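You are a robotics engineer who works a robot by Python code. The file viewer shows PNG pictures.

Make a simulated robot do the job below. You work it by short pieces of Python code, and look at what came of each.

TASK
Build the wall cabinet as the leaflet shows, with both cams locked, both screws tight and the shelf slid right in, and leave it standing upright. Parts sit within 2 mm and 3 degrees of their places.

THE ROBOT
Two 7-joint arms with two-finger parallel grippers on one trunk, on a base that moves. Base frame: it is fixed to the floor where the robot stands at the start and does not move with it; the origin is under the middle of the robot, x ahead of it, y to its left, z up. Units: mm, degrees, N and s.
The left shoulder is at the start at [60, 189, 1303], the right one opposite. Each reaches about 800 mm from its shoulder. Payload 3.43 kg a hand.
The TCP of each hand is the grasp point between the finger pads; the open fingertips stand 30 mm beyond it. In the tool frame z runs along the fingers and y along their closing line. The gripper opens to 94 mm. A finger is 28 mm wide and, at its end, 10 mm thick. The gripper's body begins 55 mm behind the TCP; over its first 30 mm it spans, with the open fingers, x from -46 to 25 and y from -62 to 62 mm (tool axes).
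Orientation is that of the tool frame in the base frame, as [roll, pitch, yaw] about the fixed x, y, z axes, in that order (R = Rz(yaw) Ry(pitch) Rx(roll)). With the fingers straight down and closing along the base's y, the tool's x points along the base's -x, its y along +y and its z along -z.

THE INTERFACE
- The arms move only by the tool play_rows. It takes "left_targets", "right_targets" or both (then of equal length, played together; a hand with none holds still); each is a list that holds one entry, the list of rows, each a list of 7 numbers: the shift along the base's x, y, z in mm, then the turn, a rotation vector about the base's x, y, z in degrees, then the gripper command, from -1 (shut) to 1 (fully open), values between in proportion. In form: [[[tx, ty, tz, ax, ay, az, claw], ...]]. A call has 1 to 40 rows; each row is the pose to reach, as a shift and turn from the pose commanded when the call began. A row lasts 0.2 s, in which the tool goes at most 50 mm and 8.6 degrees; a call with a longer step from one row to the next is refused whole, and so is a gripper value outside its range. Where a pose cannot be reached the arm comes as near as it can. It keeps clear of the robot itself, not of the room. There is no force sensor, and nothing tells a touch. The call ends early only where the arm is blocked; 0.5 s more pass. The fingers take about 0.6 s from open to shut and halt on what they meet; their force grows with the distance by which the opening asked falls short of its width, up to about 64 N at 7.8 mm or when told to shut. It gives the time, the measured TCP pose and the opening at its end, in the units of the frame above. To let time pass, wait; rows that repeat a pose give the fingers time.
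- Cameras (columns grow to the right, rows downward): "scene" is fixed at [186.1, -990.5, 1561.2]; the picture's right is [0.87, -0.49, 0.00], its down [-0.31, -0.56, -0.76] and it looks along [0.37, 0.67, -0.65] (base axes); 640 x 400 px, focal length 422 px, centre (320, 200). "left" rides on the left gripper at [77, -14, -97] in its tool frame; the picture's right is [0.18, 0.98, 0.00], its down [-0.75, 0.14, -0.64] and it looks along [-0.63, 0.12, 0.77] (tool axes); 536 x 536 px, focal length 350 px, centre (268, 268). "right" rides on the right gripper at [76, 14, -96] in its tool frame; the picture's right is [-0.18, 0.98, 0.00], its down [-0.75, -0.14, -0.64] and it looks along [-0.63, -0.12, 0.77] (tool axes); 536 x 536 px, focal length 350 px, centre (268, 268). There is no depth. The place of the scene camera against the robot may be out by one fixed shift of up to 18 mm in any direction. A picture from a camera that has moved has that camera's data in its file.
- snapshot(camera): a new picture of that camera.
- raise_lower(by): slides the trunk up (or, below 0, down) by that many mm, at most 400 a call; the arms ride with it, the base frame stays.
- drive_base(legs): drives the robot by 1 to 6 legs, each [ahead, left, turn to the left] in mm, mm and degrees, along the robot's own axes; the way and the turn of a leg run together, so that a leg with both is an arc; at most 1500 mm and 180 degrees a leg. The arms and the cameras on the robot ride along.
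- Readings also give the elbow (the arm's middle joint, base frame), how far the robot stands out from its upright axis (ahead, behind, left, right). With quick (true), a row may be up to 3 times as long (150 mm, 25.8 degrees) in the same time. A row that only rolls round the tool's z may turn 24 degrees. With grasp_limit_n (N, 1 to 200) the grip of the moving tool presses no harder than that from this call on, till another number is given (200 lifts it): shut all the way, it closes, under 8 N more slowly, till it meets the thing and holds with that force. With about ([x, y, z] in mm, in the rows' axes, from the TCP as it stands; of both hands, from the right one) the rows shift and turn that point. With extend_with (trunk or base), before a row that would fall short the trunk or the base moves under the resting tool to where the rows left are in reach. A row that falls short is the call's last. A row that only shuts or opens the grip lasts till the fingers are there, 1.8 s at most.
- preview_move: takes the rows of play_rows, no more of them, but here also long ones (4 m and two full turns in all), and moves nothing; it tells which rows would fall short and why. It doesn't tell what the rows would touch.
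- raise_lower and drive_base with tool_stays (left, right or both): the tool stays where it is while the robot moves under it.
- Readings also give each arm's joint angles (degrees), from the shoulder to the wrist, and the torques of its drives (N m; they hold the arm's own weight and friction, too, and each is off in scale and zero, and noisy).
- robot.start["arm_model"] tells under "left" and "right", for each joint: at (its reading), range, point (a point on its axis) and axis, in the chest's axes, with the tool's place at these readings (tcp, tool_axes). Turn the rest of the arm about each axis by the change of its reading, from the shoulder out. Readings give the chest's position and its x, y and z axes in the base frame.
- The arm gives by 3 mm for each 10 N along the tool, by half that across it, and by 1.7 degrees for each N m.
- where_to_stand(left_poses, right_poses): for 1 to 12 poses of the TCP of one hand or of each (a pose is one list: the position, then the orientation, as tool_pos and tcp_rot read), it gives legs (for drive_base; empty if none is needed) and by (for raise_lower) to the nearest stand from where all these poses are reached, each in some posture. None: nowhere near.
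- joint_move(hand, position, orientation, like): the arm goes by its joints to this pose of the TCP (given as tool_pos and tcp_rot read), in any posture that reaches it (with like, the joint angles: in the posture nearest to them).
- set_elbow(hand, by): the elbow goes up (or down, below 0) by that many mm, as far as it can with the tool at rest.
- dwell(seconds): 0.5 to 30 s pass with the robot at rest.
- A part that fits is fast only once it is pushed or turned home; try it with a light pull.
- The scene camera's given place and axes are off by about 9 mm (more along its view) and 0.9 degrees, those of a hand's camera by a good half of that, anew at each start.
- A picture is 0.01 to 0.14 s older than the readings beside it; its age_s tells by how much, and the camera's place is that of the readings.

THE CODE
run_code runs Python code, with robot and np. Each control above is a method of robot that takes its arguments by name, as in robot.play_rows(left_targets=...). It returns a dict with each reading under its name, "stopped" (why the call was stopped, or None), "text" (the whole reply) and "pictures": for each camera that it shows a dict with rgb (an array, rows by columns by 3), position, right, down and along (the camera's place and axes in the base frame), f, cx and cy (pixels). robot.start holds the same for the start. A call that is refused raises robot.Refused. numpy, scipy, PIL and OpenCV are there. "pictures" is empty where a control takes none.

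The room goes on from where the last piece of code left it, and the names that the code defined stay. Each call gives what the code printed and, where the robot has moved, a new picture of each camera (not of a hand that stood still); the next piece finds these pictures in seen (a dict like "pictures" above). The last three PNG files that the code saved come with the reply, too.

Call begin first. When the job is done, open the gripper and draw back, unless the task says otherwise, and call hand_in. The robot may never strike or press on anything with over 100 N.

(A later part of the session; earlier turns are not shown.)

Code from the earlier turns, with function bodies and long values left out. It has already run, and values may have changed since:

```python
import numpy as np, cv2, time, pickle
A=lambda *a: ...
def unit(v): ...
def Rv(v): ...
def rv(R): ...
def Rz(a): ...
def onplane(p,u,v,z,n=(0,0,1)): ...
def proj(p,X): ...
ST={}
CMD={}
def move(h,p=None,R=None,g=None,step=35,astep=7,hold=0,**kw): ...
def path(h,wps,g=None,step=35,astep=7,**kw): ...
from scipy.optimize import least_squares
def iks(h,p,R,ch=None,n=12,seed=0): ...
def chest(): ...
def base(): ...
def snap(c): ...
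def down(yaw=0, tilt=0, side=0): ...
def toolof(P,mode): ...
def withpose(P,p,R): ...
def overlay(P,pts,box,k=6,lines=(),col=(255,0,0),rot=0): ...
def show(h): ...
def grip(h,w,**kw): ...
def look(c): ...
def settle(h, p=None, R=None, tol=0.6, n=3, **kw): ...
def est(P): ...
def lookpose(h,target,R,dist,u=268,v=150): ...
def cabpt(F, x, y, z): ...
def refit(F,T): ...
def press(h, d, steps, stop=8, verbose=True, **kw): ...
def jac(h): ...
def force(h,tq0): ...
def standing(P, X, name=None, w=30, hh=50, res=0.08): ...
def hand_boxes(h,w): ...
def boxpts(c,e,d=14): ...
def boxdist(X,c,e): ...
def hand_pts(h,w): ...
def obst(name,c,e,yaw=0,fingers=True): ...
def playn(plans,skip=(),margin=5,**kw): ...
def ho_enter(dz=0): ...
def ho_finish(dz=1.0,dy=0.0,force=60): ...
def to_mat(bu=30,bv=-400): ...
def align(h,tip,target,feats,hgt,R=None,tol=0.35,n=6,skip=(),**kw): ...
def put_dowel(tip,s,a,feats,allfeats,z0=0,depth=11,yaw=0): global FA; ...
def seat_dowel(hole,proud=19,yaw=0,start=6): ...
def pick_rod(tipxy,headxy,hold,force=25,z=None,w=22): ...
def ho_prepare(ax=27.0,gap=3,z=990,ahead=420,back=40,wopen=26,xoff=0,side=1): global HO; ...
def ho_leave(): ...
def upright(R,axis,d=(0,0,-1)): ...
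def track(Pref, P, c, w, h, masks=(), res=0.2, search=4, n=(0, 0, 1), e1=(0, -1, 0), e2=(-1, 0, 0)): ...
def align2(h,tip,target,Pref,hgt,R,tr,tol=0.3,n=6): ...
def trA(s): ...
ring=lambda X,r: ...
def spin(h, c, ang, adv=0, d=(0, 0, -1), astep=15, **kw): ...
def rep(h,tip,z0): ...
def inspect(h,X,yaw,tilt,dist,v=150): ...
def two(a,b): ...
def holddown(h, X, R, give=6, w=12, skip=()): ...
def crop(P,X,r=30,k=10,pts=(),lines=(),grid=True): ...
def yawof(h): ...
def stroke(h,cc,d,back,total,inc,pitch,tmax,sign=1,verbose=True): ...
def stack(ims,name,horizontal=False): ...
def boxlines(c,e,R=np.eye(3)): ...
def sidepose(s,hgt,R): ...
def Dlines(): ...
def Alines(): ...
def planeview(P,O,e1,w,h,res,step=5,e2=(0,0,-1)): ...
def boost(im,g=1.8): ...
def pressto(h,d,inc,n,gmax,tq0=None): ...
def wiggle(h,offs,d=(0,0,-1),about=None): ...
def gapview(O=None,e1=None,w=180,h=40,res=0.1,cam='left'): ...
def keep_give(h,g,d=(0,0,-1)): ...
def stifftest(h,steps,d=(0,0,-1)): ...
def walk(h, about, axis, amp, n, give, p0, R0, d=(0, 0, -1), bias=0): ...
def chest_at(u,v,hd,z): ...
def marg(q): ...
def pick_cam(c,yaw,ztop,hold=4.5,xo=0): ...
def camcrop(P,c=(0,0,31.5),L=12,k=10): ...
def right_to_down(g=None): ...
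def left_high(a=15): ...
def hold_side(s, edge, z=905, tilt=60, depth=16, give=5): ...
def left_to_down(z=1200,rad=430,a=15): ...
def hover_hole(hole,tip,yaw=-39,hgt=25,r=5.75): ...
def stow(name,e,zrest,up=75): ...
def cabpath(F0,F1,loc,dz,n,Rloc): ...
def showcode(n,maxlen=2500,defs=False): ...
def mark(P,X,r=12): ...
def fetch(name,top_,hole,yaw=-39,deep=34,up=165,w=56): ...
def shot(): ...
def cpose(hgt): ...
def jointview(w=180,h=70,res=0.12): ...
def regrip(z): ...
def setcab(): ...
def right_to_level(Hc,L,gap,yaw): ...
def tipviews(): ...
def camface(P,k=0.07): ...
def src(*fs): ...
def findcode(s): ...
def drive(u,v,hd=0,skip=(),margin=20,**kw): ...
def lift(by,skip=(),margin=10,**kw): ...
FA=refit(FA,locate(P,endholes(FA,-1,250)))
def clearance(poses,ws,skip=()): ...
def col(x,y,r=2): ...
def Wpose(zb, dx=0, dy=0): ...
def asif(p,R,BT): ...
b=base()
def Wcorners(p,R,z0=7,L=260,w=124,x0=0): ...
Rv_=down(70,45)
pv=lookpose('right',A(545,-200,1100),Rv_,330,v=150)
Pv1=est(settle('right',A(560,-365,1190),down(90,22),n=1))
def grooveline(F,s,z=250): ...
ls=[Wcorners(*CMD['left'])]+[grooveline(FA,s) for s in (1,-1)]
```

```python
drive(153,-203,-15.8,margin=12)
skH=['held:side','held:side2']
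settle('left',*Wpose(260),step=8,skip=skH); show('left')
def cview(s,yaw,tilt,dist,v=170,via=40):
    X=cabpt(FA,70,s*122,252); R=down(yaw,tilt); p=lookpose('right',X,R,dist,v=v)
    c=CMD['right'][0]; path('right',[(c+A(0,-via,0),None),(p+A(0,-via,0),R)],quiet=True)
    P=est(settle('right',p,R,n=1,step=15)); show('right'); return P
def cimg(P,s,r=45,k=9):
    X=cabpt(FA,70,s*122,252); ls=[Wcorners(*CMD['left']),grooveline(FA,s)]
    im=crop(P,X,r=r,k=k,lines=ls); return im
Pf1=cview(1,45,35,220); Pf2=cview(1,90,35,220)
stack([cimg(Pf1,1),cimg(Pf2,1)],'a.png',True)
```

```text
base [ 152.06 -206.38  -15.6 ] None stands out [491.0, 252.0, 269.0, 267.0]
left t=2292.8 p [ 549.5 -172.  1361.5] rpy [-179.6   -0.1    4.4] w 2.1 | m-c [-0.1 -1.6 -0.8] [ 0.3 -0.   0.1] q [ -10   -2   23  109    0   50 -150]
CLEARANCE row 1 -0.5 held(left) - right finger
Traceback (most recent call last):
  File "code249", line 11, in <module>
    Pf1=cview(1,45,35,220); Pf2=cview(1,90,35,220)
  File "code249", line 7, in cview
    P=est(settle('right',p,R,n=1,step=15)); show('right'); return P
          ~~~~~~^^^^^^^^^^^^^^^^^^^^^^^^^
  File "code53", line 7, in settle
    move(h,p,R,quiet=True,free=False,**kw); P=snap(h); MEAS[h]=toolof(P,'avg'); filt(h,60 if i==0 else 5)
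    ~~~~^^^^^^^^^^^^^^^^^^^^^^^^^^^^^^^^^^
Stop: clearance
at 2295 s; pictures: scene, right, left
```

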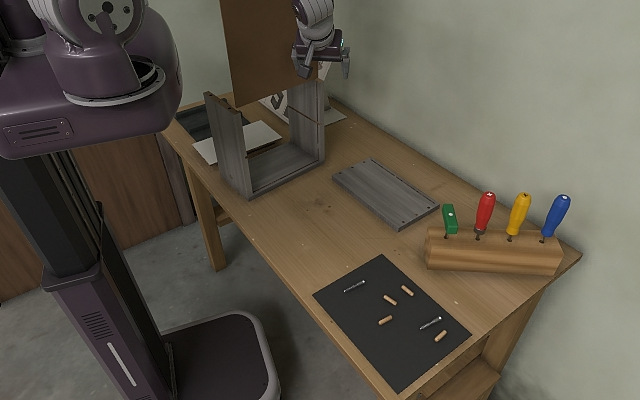

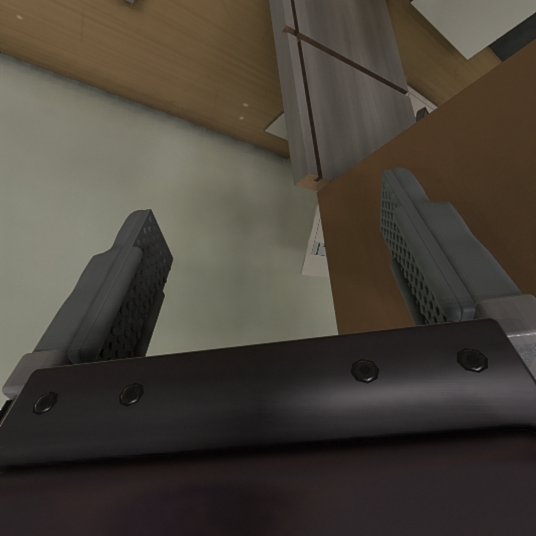

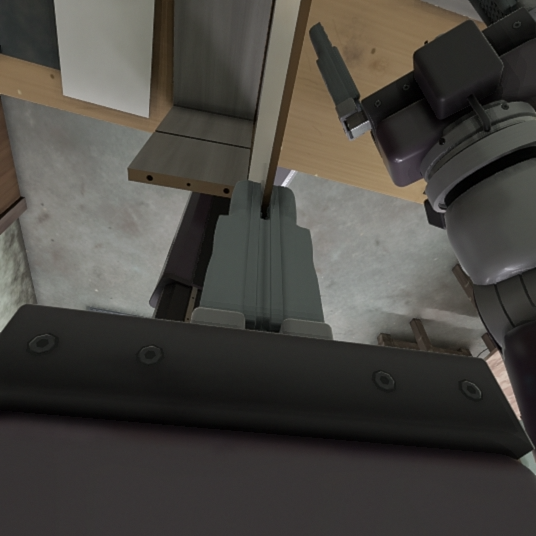

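```python
Pf1=est(settle('right',n=1)); show('right')
Pf2=cview(1,100,40,210,via=25)
def gl(F,s): return [grooveline(F,s),[cabpt(F,80,s*135,215),cabpt(F,80,s*135,250),cabpt(F,80,s*119,250),cabpt(F,80,s*119,215)],[cabpt(F,72.25,s*119,250),cabpt(F,72.25,s*119,215)],[cabpt(F,67.75,s*119,250),cabpt(F,67.75,s*119,215)]]
def cimg(P,s,r=30,k=13,lines=True):
    X=cabpt(FA,70,s*122,252); ls=[Wcorners(*CMD['left'])]+gl(FA,s)
    Q=dict(P); Q['rgb']=np.clip(P['rgb'].astype(float)*1.6,0,255).astype(np.uint8)
    return crop(Q,X,r=r,k=k,lines=ls if lines else ())
stack([cimg(Pf1,1),cimg(Pf2,1)],'a.png',True); stack([cimg(Pf1,1,lines=False),cimg(Pf2,1,lines=False)],'b.png',True)
```

```text
right t=2295.3 p [ 625.  -250.1 1164.9] rpy [ 180.    35.  -134.9] w 93.9 | m-c [ 0.4 -0.4 -0.3] [-0.  0.  0.] q [ -26   35   35   88  112   21 -143]
PREVIEW right hand would fall short: row 9 (row 9: joint 3, 6 at its end (1 is at the shoulder); short by 9.0 mm and 7.0 degrees; another posture of the arm reaches the last pose; with extend_with the robot looks for a place from which the rows are in reach)
Traceback (most recent call last):
  File "code250", line 2, in <module>
    Pf2=cview(1,100,40,210,via=25)
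  File "code249", line 6, in cview
    c=CMD['right'][0]; path('right',[(c+A(0,-via,0),None),(p+A(0,-via,0),R)],quiet=True)
                       ~~~~^^^^^^^^^^^^^^^^^^^^^^^^^^^^^^^^^^^^^^^^^^^^^^^^^^^^^^^^^^^^^
Stop: preview
at 2295 s; pictures: scene
```

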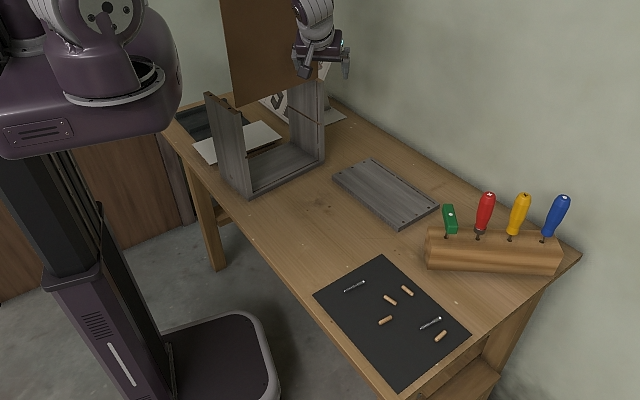

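```python
def gl(F,s): return [grooveline(F,s),[cabpt(F,80,s*135,215),cabpt(F,80,s*135,250),cabpt(F,80,s*119,250),cabpt(F,80,s*119,215)],[cabpt(F,72.25,s*119,250),cabpt(F,72.25,s*119,215)],[cabpt(F,67.75,s*119,250),cabpt(F,67.75,s*119,215)]]
def cimg(P,s,r=30,k=13,lines=True):
    X=cabpt(FA,70,s*122,252); ls=[Wcorners(*CMD['left'])]+gl(FA,s)
    Q=dict(P); Q['rgb']=np.clip(P['rgb'].astype(float)*1.6,0,255).astype(np.uint8)
    return crop(Q,X,r=r,k=k,lines=ls if lines else ())
Pf2=cview(1,80,38,215,v=235,via=25)
stack([cimg(Pf1,1),cimg(Pf2,1)],'a.png',True); stack([cimg(Pf1,1,lines=False),cimg(Pf2,1,lines=False)],'b.png',True)
```

```text
right t=2297.9 p [ 650.8 -238.2 1123.7] rpy [ 179.9   38.2 -100. ] w 93.9 | m-c [ 0.2 -0.1 -0.2] [0.1 0.  0. ] q [ -20   60   18   72   66   41 -131]
at 2298 s; pictures: scene, right, a.png, b.png
```

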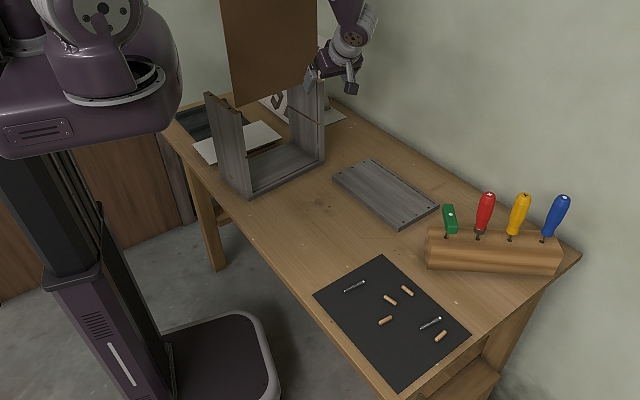

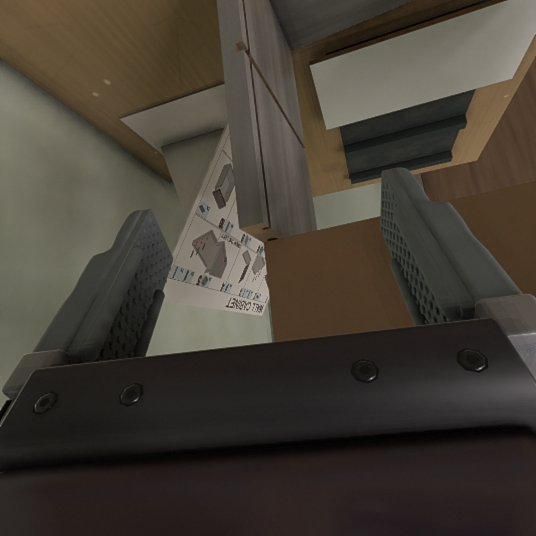

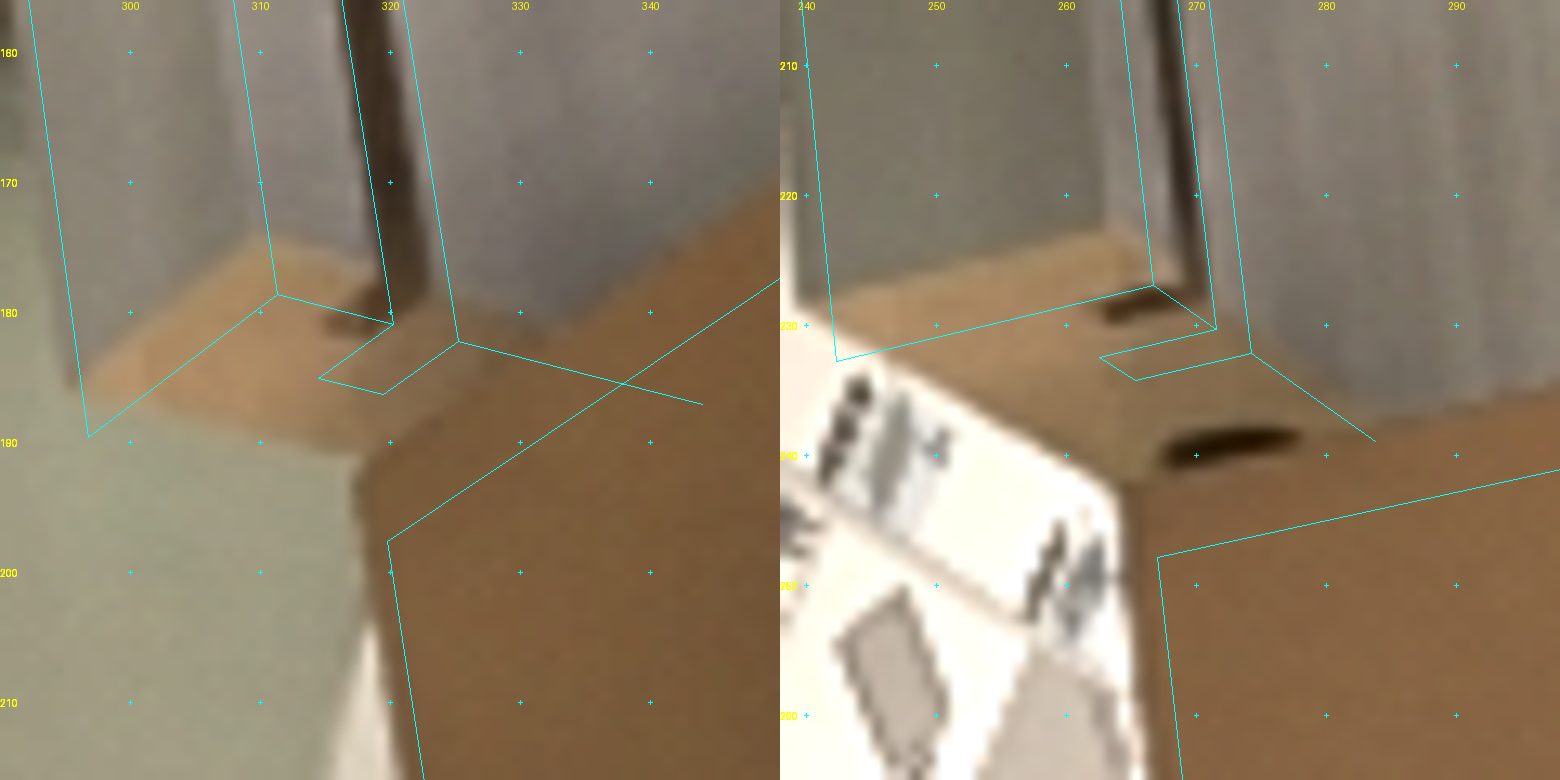

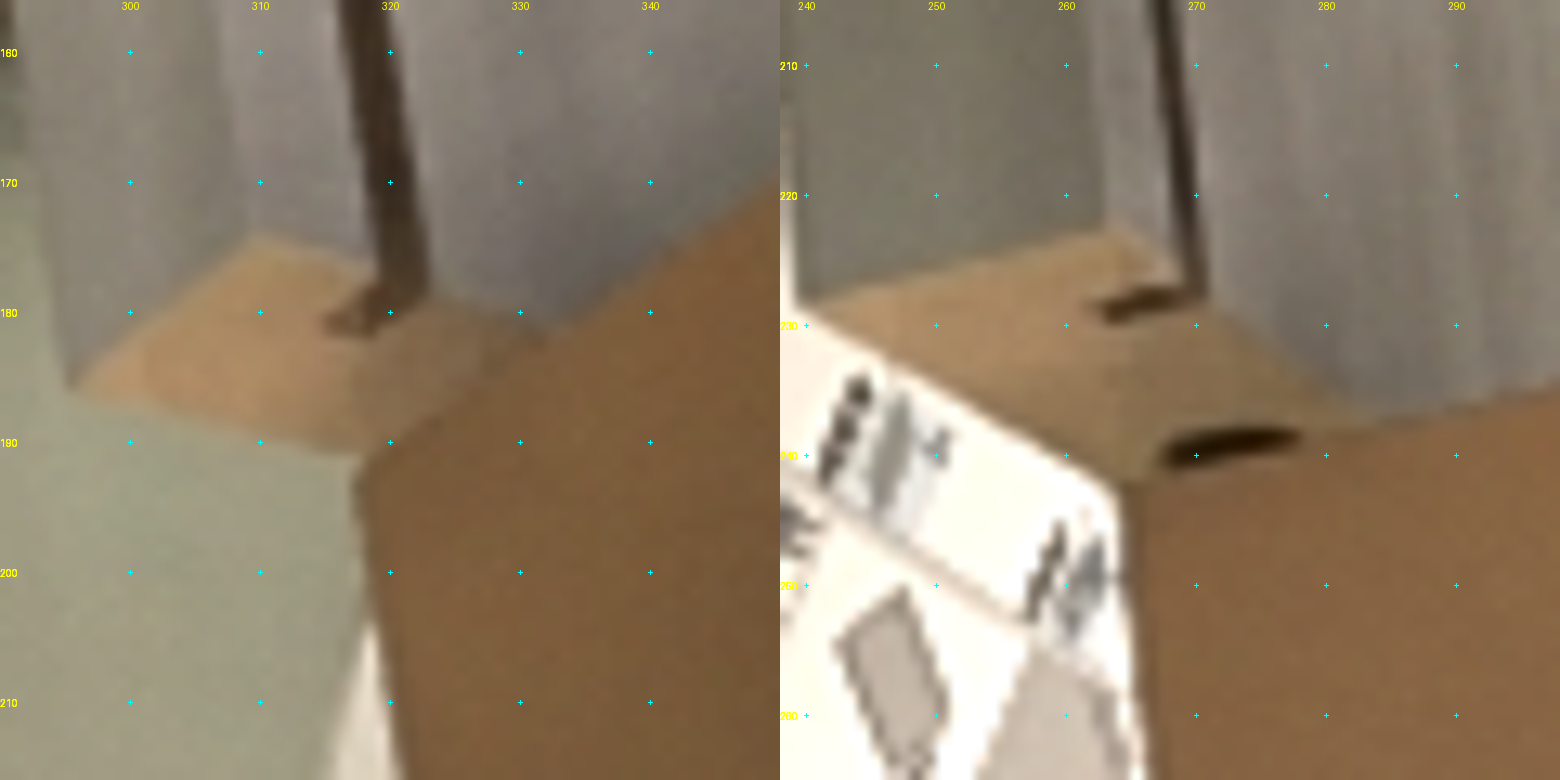

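```python
def relpoint(views):
    # views: [(P,[(cab xyz,u,v)...],(u,v))]; returns the point in the cabinet frame
    Ms=[];bs=[]
    for P,refs,(u,v) in views:
        f=lambda d: np.r_[np.concatenate([proj(P,cabpt(FA,*X)+d)-A(a,b) for X,a,b in refs])/0.3,d/3]
        s=least_squares(f,np.zeros(3)); d=s.x; print('  shift',d.round(1),'res',(f(d)[:-3]*0.3).round(1))
        o=P['position']-d; r=unit(onplane(P,u,v,1000)-P['position']); M=np.eye(3)-np.outer(r,r); Ms.append(M); bs.append(M@o)
    X=np.linalg.solve(sum(Ms),sum(bs)); print('  miss',[round(float(np.linalg.norm(M@X-b)),2) for M,b in zip(Ms,bs)])
    return Rz(-FA[2])@(X-cabpt(FA,0,0,0))
cf=relpoint([(Pf1,[((80,135,250),295.0,186.0),((80,119,250),309.7,173.9),((67.75,119,250),323.0,178.3)],(317.4,191.6)),(Pf2,[((80,135,250),239,228.5),((80,119,250),263.3,222.5),((67.75,119,250),271,227.5)],(264.2,242.2))]); print(cf)
Pn1=cview(-1,115,25,250,v=200,via=45)
stack([cimg(Pn1,-1),cimg(Pn1,-1,lines=False)],'a.png',True)
```

```text
shift [ 0.  -1.2 -2.8] res [-0.1 -0.3 -0.3  0.5  0.4 -0.2]
  shift [ 1.4 -1.3 -2.8] res [ 0.  -0.2  0.  -0.1 -0.   0.4]
  miss [0.2, 0.2]
[ 71.3  123.06 259.07]
right t=2301.2 p [ 459.5 -259.4 1180.2] rpy [180.   24.7 -64.8] w 93.9 | m-c [0.5 0.1 0.3] [-0.1 -0.   0.1] q [ -26   30   26  108   49   32 -150]
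at 2301 s; pictures: scene, right, a.png
```

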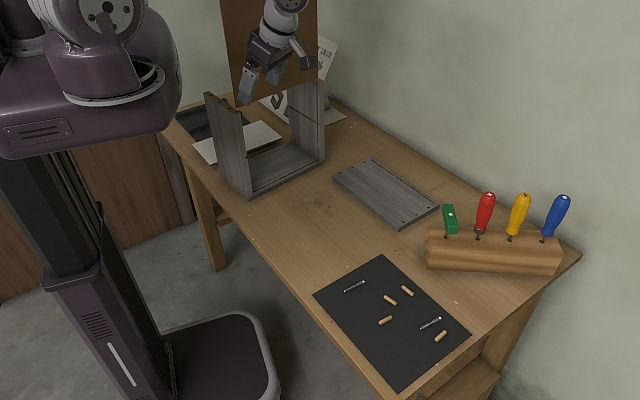

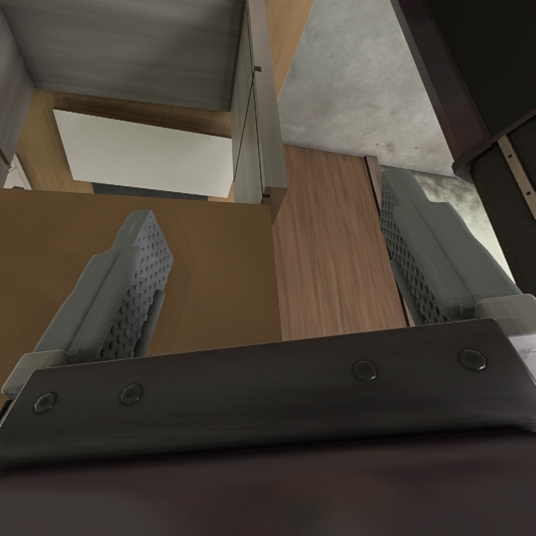

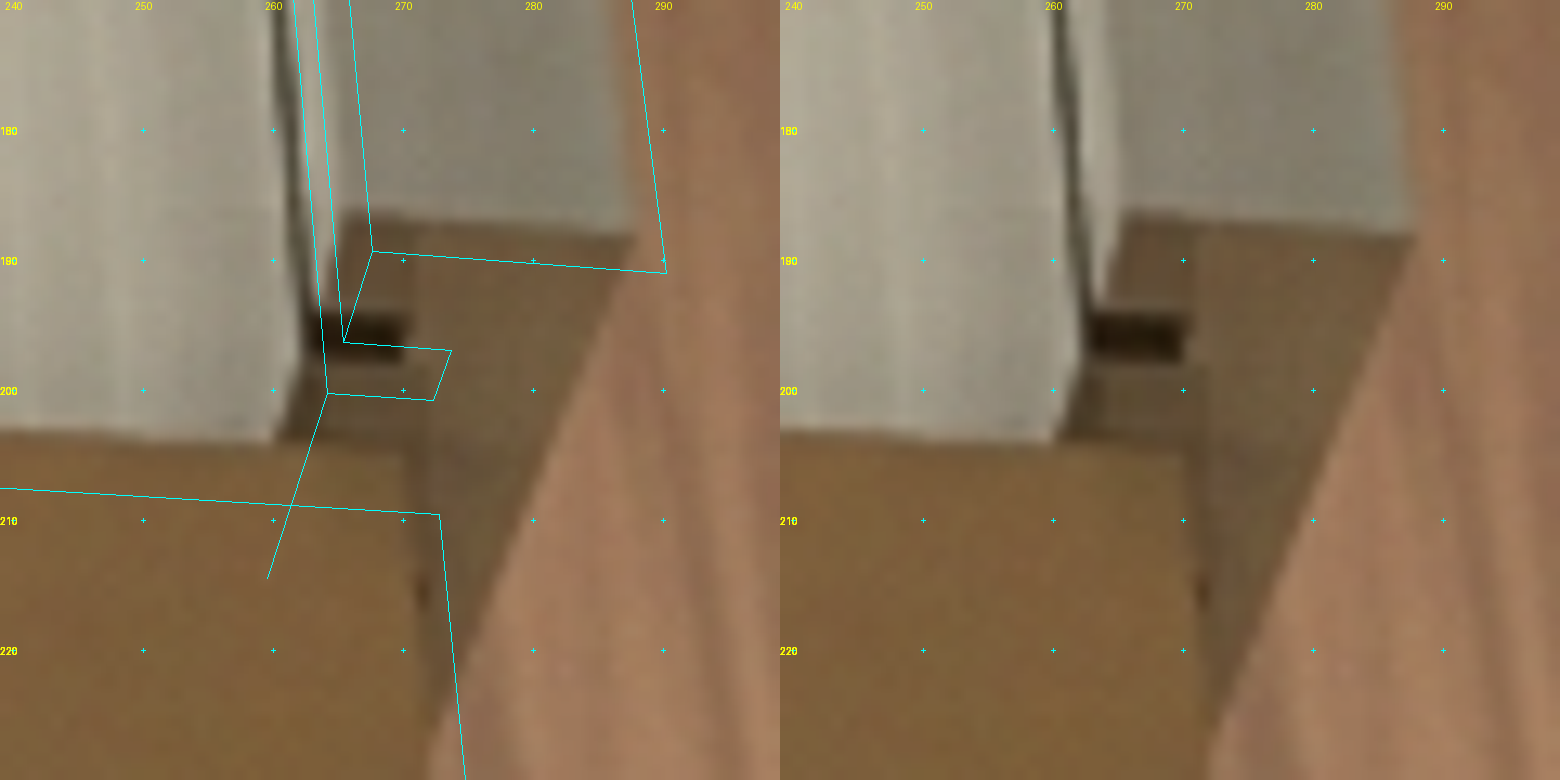

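```python
Pn2=cview(-1,100,45,215,v=240,via=30)
stack([cimg(Pn2,-1),cimg(Pn2,-1,lines=False)],'a.png',True)
```

```text
right t=2304.5 p [ 435.1 -262.7 1111.6] rpy [179.9  44.8 -80.1] w 93.9 | m-c [-0.  -0.   0.1] [-0.1  0.  -0. ] q [ -15   29   60   85   74   46 -173]
at 2305 s; pictures: scene, right, a.png
```

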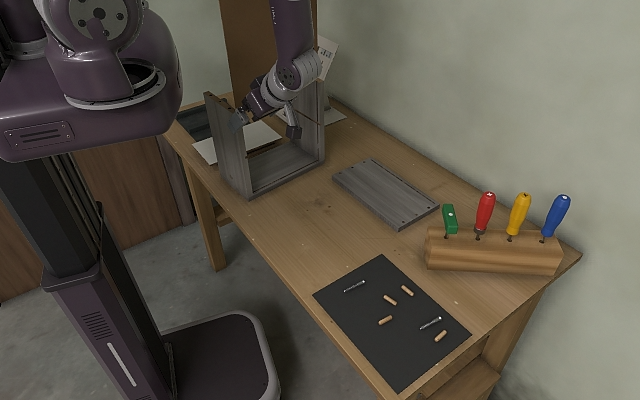

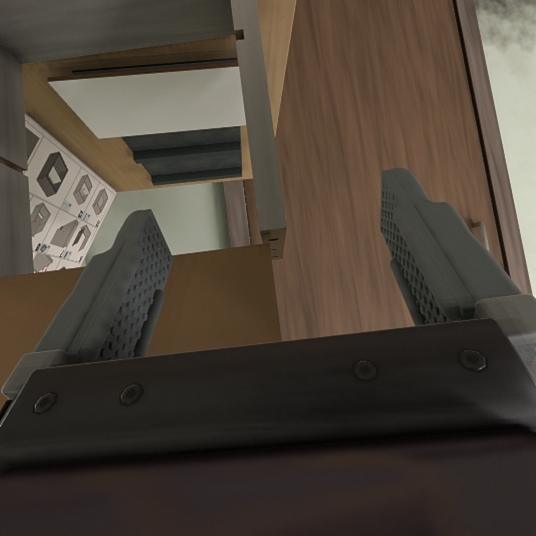

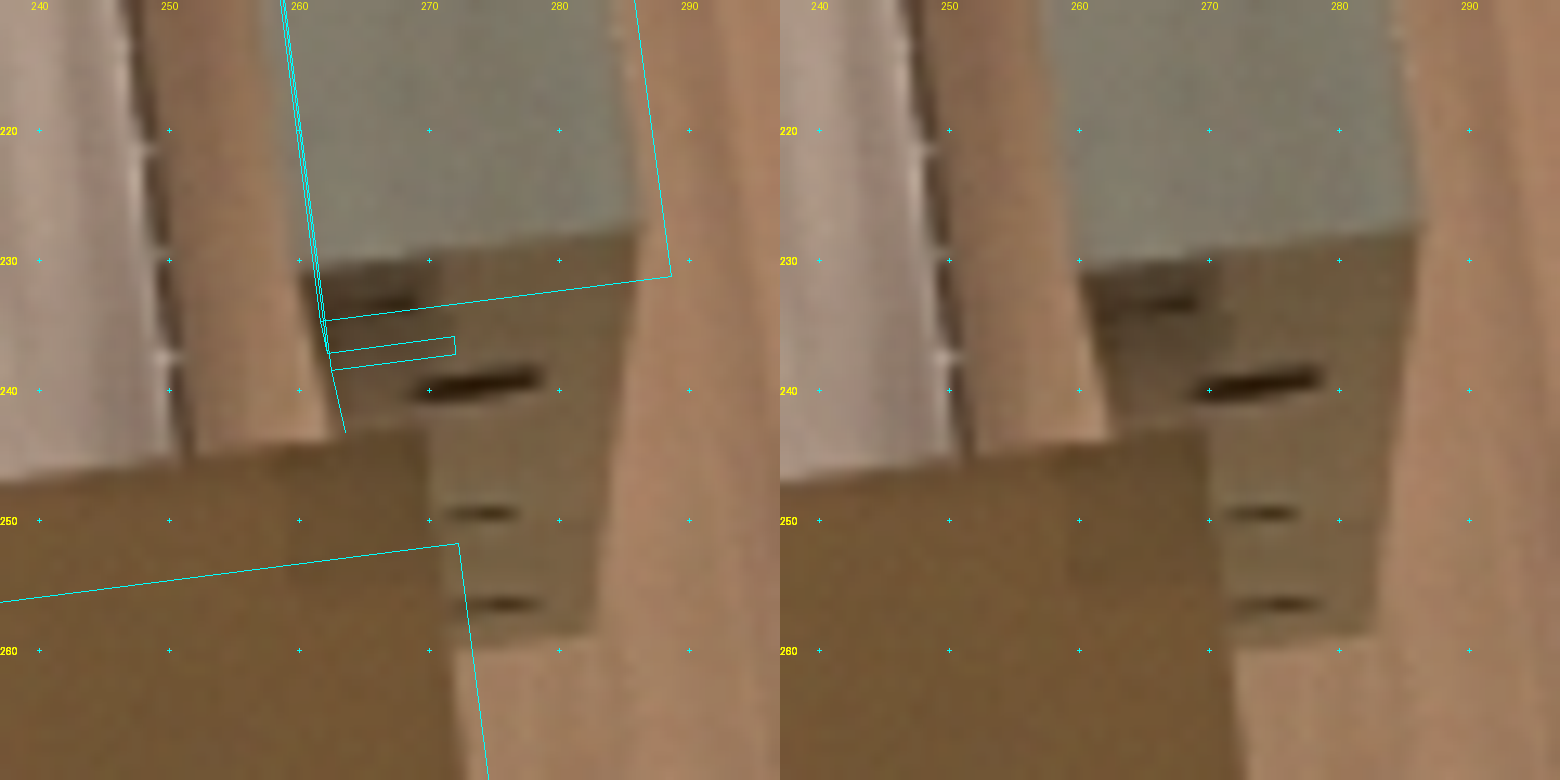

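```python
cn=relpoint([(Pn1,[((80,-135,250),288,187.8),((80,-119,250),265.3,186.2),((67.75,-119,250),262.2,197.7)],(269.8,204.7)),(Pn2,[((80,-135,250),286.3,227.4),((80,-119,250),259.8,231),((45,-127,250),273.6,239.6)],(269.8,242.8))]); print(cn,cf)
show('left'); print(Rz(-FA[2])@(toolof(snap('left'),'avg')[0]-cabpt(FA,0,0,0)), Rz(-FA[2])@(CMD['left'][0]-cabpt(FA,0,0,0)))
Pn1=cview(-1,115,25,235,v=200,via=20)
stack([cimg(Pn1,-1),cimg(Pn1,-1,lines=False)],'a.png',True)
```

```text
shift [ 1.8 -1.  -1.6] res [ 0.1  0.2  0.1  0.1 -0.2 -0.3]
  shift [ 0.8  1.4 -2.7] res [ 0.2  0.1 -0.1 -0.1 -0.   0. ]
  miss [0.1, 0.1]
[  67.57 -124.18  255.76] [ 71.3  123.06 259.07]
left t=2304.5 p [ 549.5 -172.  1361.5] rpy [-179.6   -0.1    4.4] w 2.1 | m-c [-0.1 -1.6 -0.8] [ 0.3 -0.   0.1] q [  -9    1   18  112    0   50 -151]
[ 70.05   0.24 524.46] [ 70.88  -0.12 526.53]
right t=2306.9 p [ 454.5 -248.4 1169.6] rpy [179.9  24.9 -64.9] w 93.9 | m-c [ 0.1 -0.1 -0.3] [-0.1  0.   0.1] q [ -28   20   45   95   47   34 -145]
at 2307 s; pictures: scene, right, a.png
```

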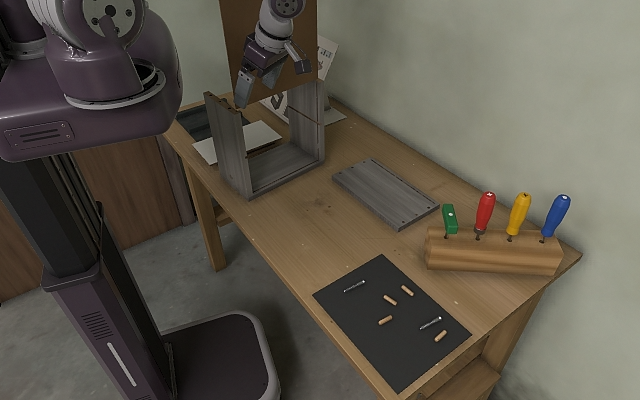

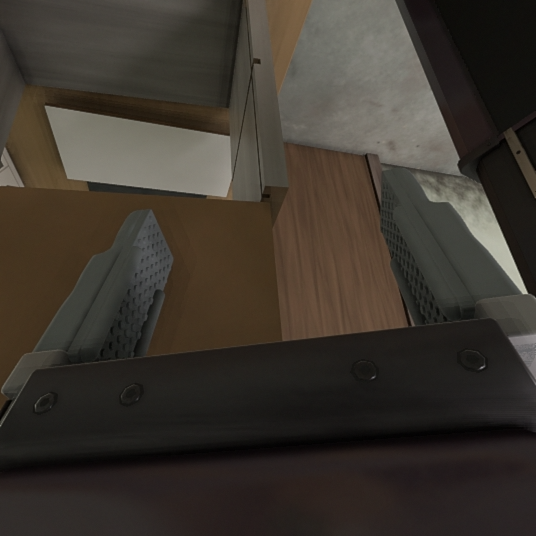

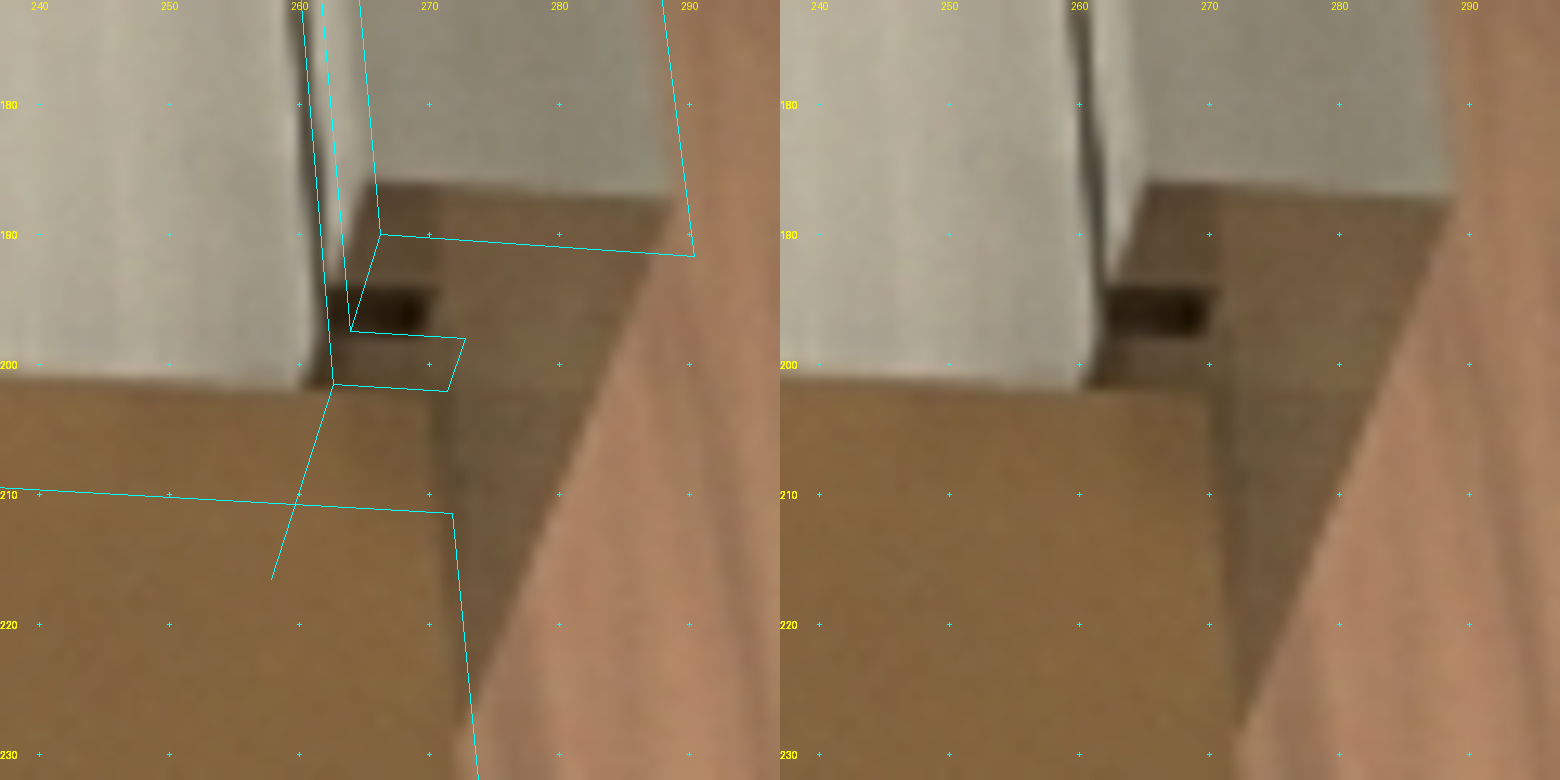

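```python
def crel(h,x=0,y=0,z=0,rot=None,about=None,**kw):
    p,R=CMD[h]; d=Rz(FA[2])@A(x,y,z)
    if rot is not None:
        Q=Rv(Rz(FA[2])@A(rot)); c=p+R@A(about) if about is not None else p; p=c+Q@(p-c); R=Q@R
    kw.setdefault('quiet',True); kw.setdefault('free',False); kw.setdefault('tol',25); kw.setdefault('step',3)
    return move(h,p+d,R,**kw)
def lcab(h='left'):
    m,R=toolof(snap(h),'avg'); return (Rz(-FA[2])@(m-cabpt(FA,0,0,0))).round(1),(Rz(-FA[2])@(m-CMD[h][0])).round(1),(Rz(-FA[2])@rv(R@CMD[h][1].T)).round(2)
def zoomR(s,r=16,k=12):
    P=snap('right'); P=withpose(P,*CMD['right']) if False else est(look('right'))
    X=cabpt(FA,72,s*121,247); Q=dict(P); Q['rgb']=np.clip(P['rgb'].astype(float)*1.8,0,255).astype(np.uint8); return crop(Q,X,r=r,k=k)
ims=[zoomR(-1)]; crel('left',y=0.6,z=-1.5,skip=skH); print(lcab()); ims.append(zoomR(-1))
for i in range(3):
    crel('left',z=-2,skip=skH); print(lcab()); ims.append(zoomR(-1))
stack(ims,'a.png',True)
```

```text
(array([ 71.9,   1.7, 525.7]), array([1.1, 1.3, 0.7]), array([ 0.02, -0.11,  0.02]))
(array([ 71.5,  -0.1, 523.1]), array([ 0.6, -0.6,  0.1]), array([ 0.06, -0.1 ,  0.06]))
(array([ 71.9,   0.9, 520.5]), array([ 1. ,  0.4, -0.5]), array([ 0.07, -0.14,  0.07]))
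(array([ 71.6,   1.3, 520.3]), array([0.7, 0.8, 1.2]), array([ 0.07, -0.13,  0.1 ]))
at 2310 s; pictures: scene, left, a.png
```

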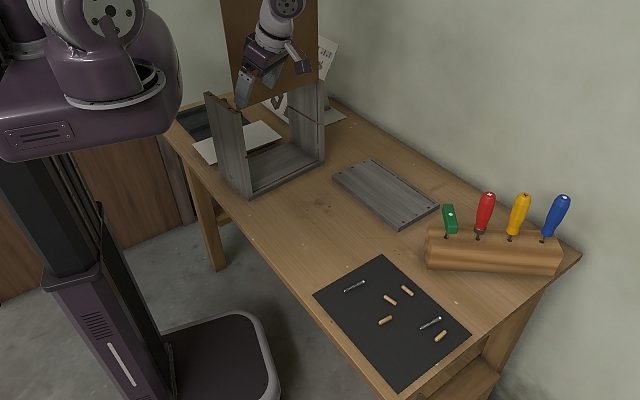

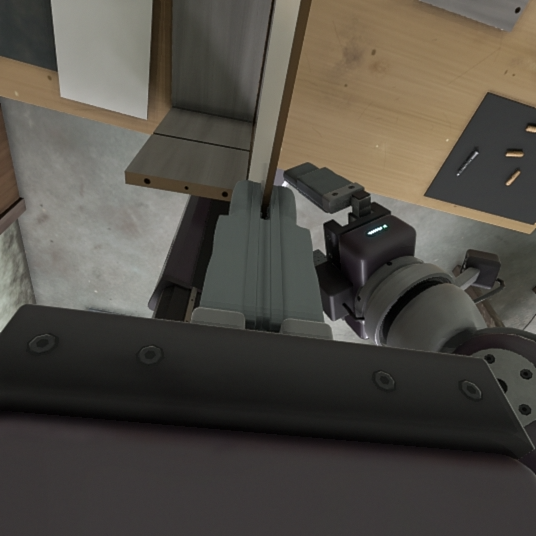

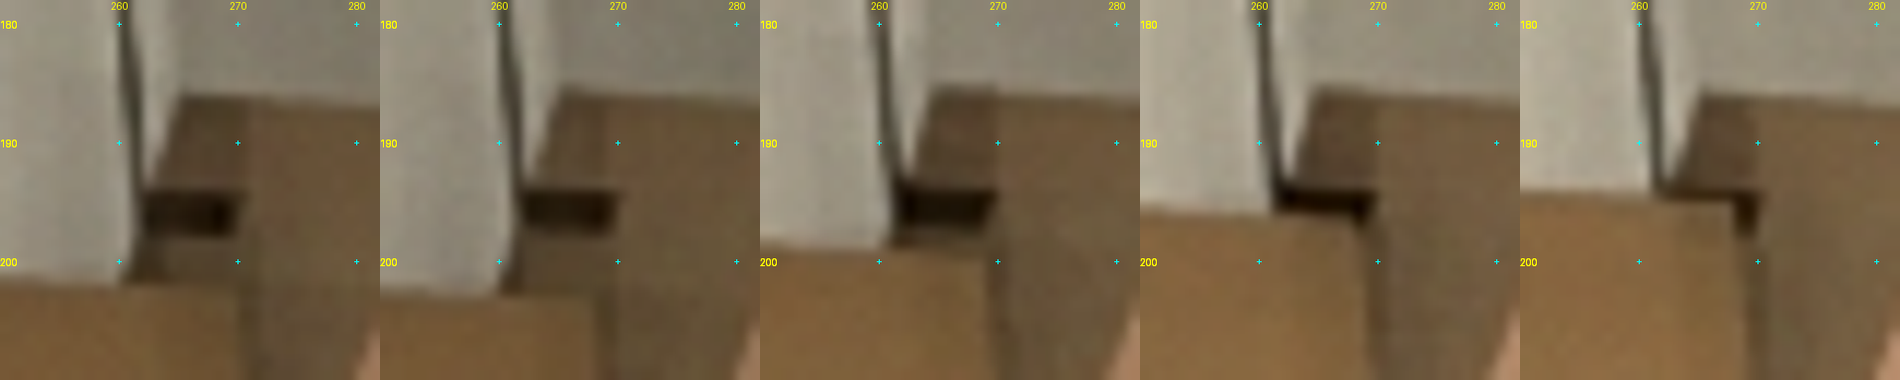

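```python
ims=[]; tqL=A(ST['left_joint torques'])
for i in range(4):
    crel('left',z=-2,y=-0.1,skip=skH); r=lcab(); print(r,force('left',tqL).round(0)); ims.append(zoomR(-1))
    if r[1][2]>4: break
stack(ims,'a.png',True)
```

```text
(array([ 71.9,   1.1, 518.6]), array([1. , 0.8, 1.5]), array([ 0.11, -0.1 ,  0.1 ])) [-0.  0. -3.]
(array([ 72.2,   1.2, 518.6]), array([1.3, 1. , 3.5]), array([ 0.12, -0.02,  0.1 ])) [-0. -1. -9.]
(array([ 72. ,   1.2, 518.6]), array([1.1, 1. , 5.5]), array([ 0.12, -0.1 ,  0.1 ])) [ -0.  -1. -14.]
at 2311 s; pictures: scene, a.png
```

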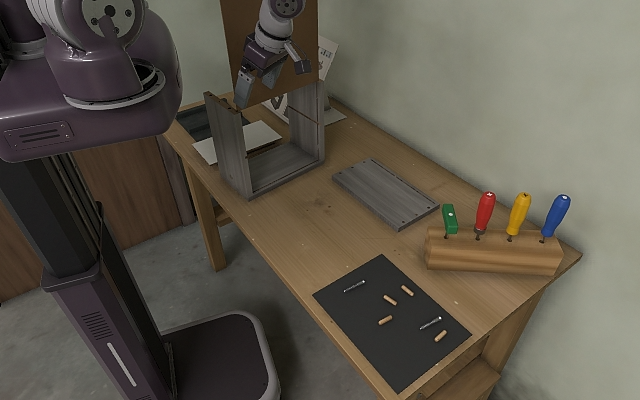

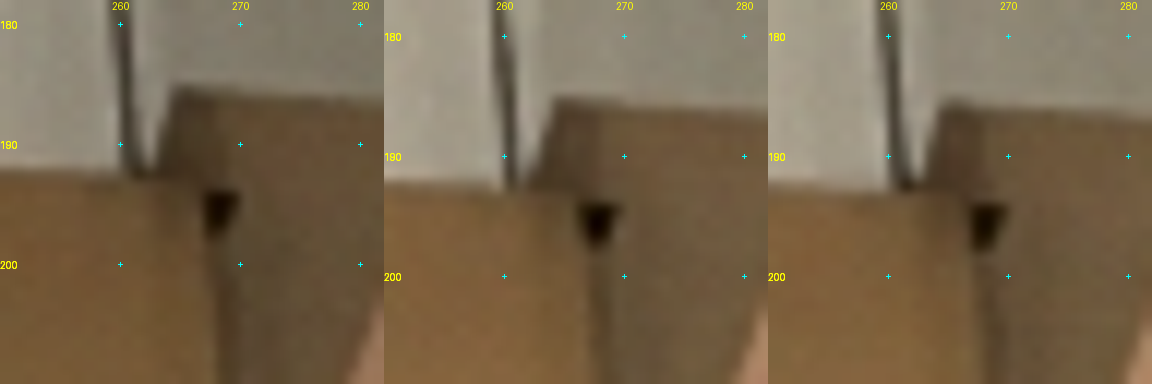

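```python
ims=[]
crel('left',z=8,skip=skH); print(lcab()); ims.append(zoomR(-1))
crel('left',x=-1.8,y=-1.0,skip=skH); print(lcab()); ims.append(zoomR(-1)); tqL=A(ST['left_joint torques'])
for i in range(4):
    crel('left',z=-2,skip=skH); r=lcab(); print(r,force('left',tqL).round(0)); ims.append(zoomR(-1))
    if r[1][2]>3: break
stack(ims,'a.png',True)
```

```text
(array([ 70.6,   0.7, 521.8]), array([-0.2,  0.6,  0.8]), array([ 0.1 , -0.11,  0.03]))
(array([ 70.3,   0.4, 521.6]), array([1.2, 1.3, 0.6]), array([ 0.09, -0.15,  0.07]))
(array([ 68.7,   0.5, 519.9]), array([-0.3,  1.3,  0.9]), array([ 0.09, -0.13,  0.06])) [-1.  0.  1.]
(array([ 69.6,   0.5, 519. ]), array([0.5, 1.4, 1.9]), array([ 0.08, -0.13,  0.12])) [-0. -0.  0.]
(array([ 69.1,   0.5, 518.5]), array([0. , 1.3, 3.5]), array([0.22, 0.02, 0.11])) [ 0. -1. -6.]
at 2314 s; pictures: scene, a.png
```

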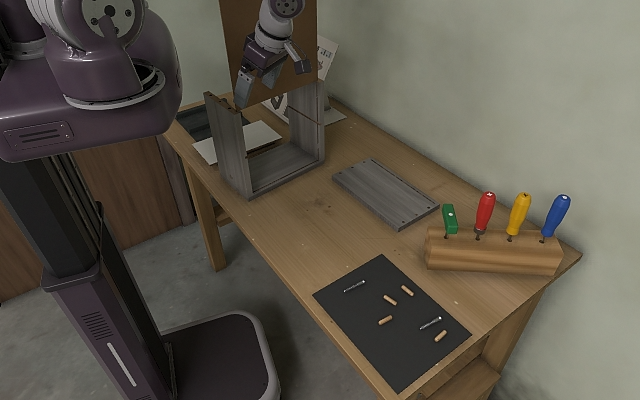

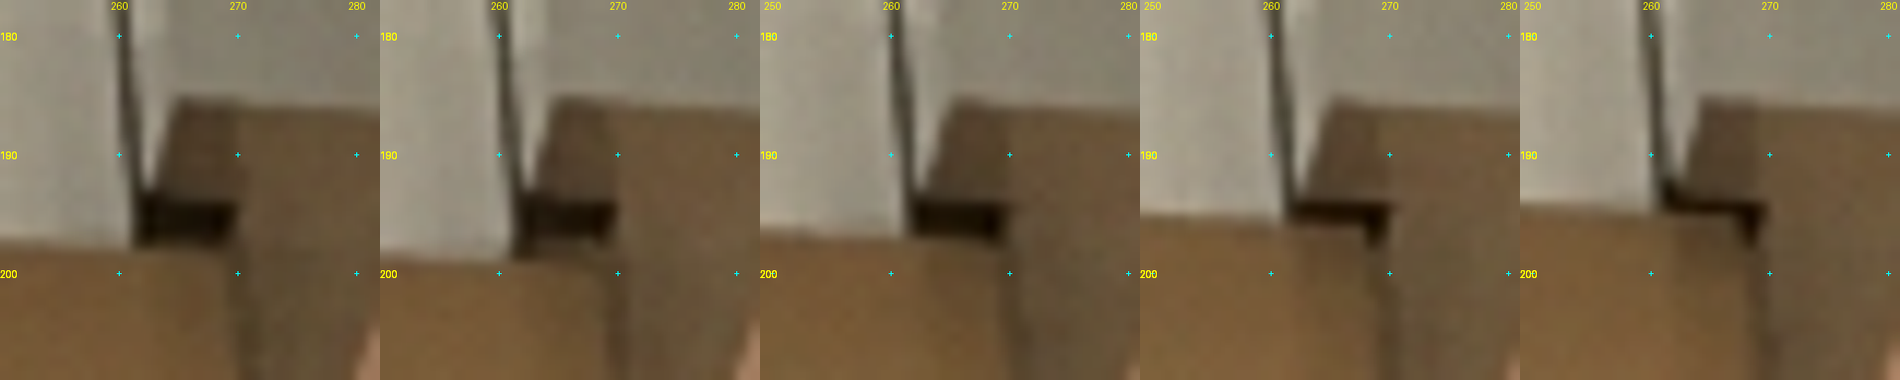

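```python
Pf3=cview(1,70,25,235,v=200,via=30); print(lcab())
stack([cimg(Pf3,1),cimg(Pf3,1,lines=False)],'a.png',True)
```

```text
right t=2317.3 p [ 641.8 -229.5 1170.6] rpy [ 179.9   25.  -109.9] w 93.9 | m-c [ 0.5 -0.4  0. ] [0.  0.  0.1] q [-27  43  28  73  44  31 -96]
(array([ 69.5,   0.5, 518.8]), array([0.4, 1.3, 3.8]), array([ 0.18, -0.2 ,  0.08]))
at 2317 s; pictures: scene, right, a.png
```

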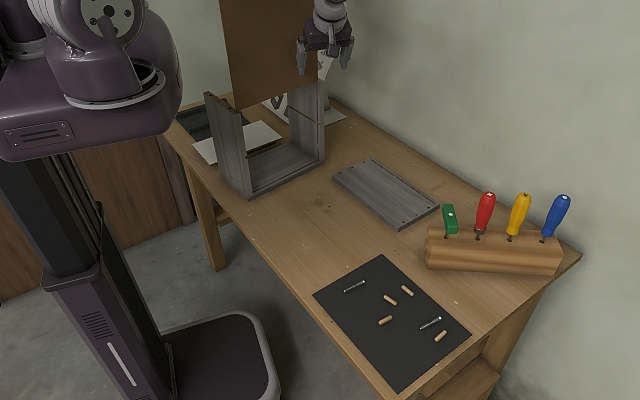

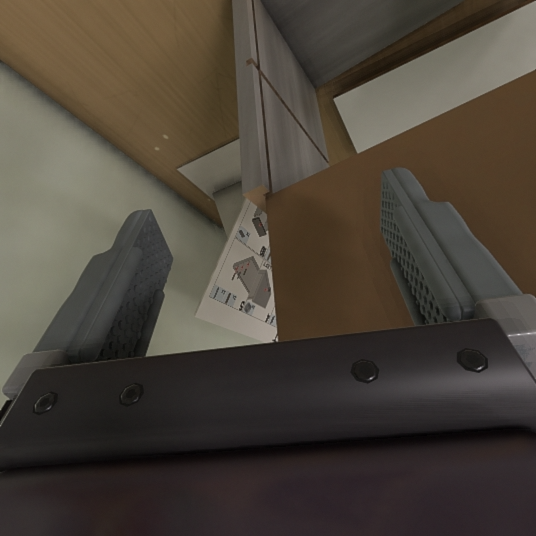

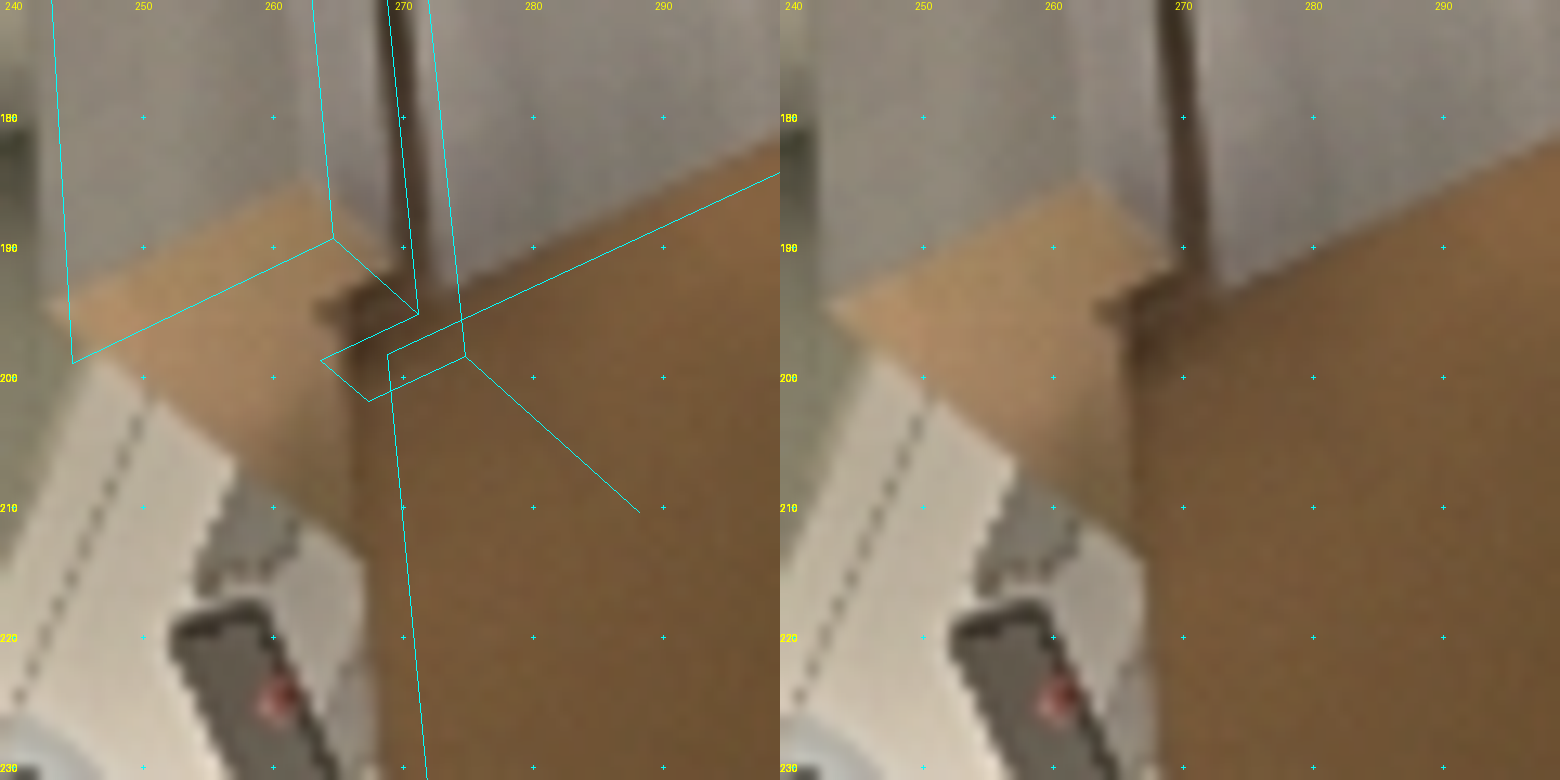

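```python
ims=[]
crel('left',z=6.5,skip=skH); print(lcab()); ims.append(zoomR(1))
crel('left',rot=(0,0,-0.78),about=(-124,0,267),y=-0.3,skip=skH); print(lcab()); ims.append(zoomR(1)); tqL=A(ST['left_joint torques'])
for i in range(4):
    crel('left',z=-2.2,skip=skH); r=lcab(); print(r,force('left',tqL).round(0)); ims.append(zoomR(1))
    if r[1][2]>3: break
stack(ims,'a.png',True)
```

```text
(array([ 68.6,  -0.2, 521.9]), array([-0.5,  0.6,  0.4]), array([-0.06, -0.05,  0.04]))
(array([ 71.2,  -0.3, 522.7]), array([0.4, 0.9, 1.2]), array([-0.12, -0.16, -0.02]))
(array([ 70.2,  -0.2, 520.9]), array([-0.6,  1. ,  1.6]), array([-0.04, -0.1 ,  0.07])) [-0.  0.  0.]
(array([ 70.5,   0.2, 517.8]), array([-0.3,  1.3,  0.7]), array([-0.13, -0.16,  0.04])) [0. 0. 0.]
(array([ 69.8,  -0.5, 516.6]), array([-0.9,  0.6,  1.7]), array([-0.26, -0.12,  0.04])) [-1. -0. -2.]
(array([ 70.5,   0.9, 516.9]), array([-0.3,  2. ,  4.2]), array([-0.45, -0.22,  0.05])) [ -3.  -1. -10.]
at 2321 s; pictures: scene, a.png
```

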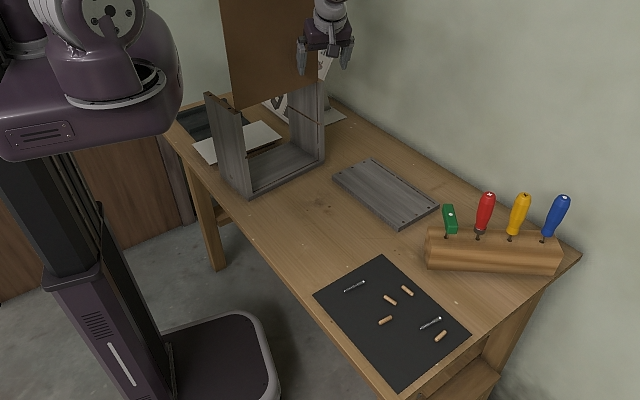

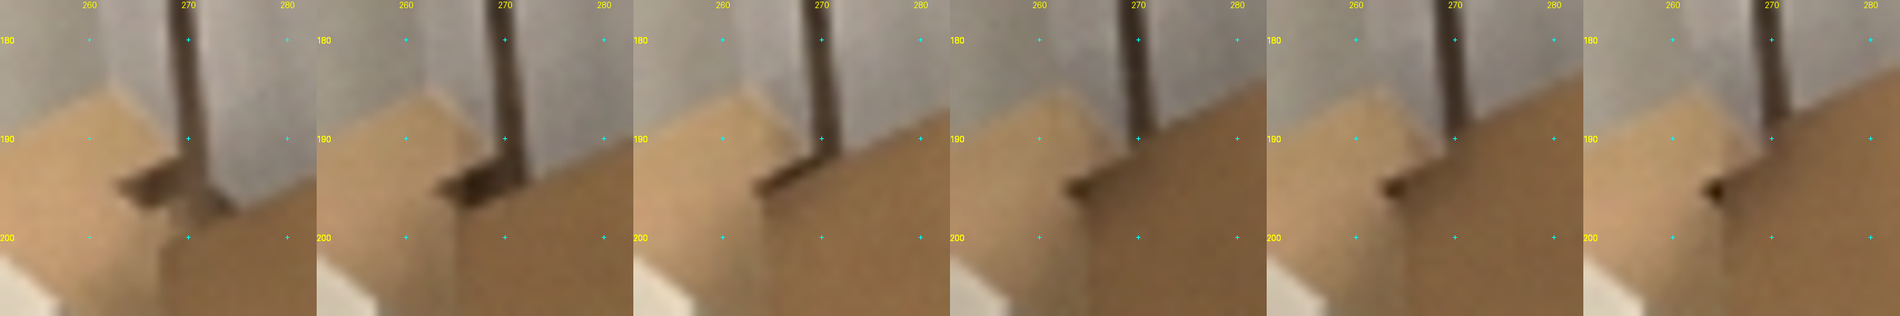

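```python
crel('left',z=1.0,skip=skH)
Pn3=cview(-1,115,25,235,v=200,via=30); print(lcab())
stack([zoomR(-1,r=20,k=18)],'a.png',True)
```

```text
right t=2324.5 p [ 454.5 -247.8 1171.5] rpy [179.9  24.9 -65.2] w 93.9 | m-c [0.1 0.1 0.3] [-0.   0.  -0.1] q [ -28   18   48   93   46   35 -143]
(array([ 70.7,   0.8, 517.6]), array([-0. ,  2. ,  3.8]), array([-0.32, -0.18,  0.06]))
at 2324 s; pictures: scene, right, a.png
```

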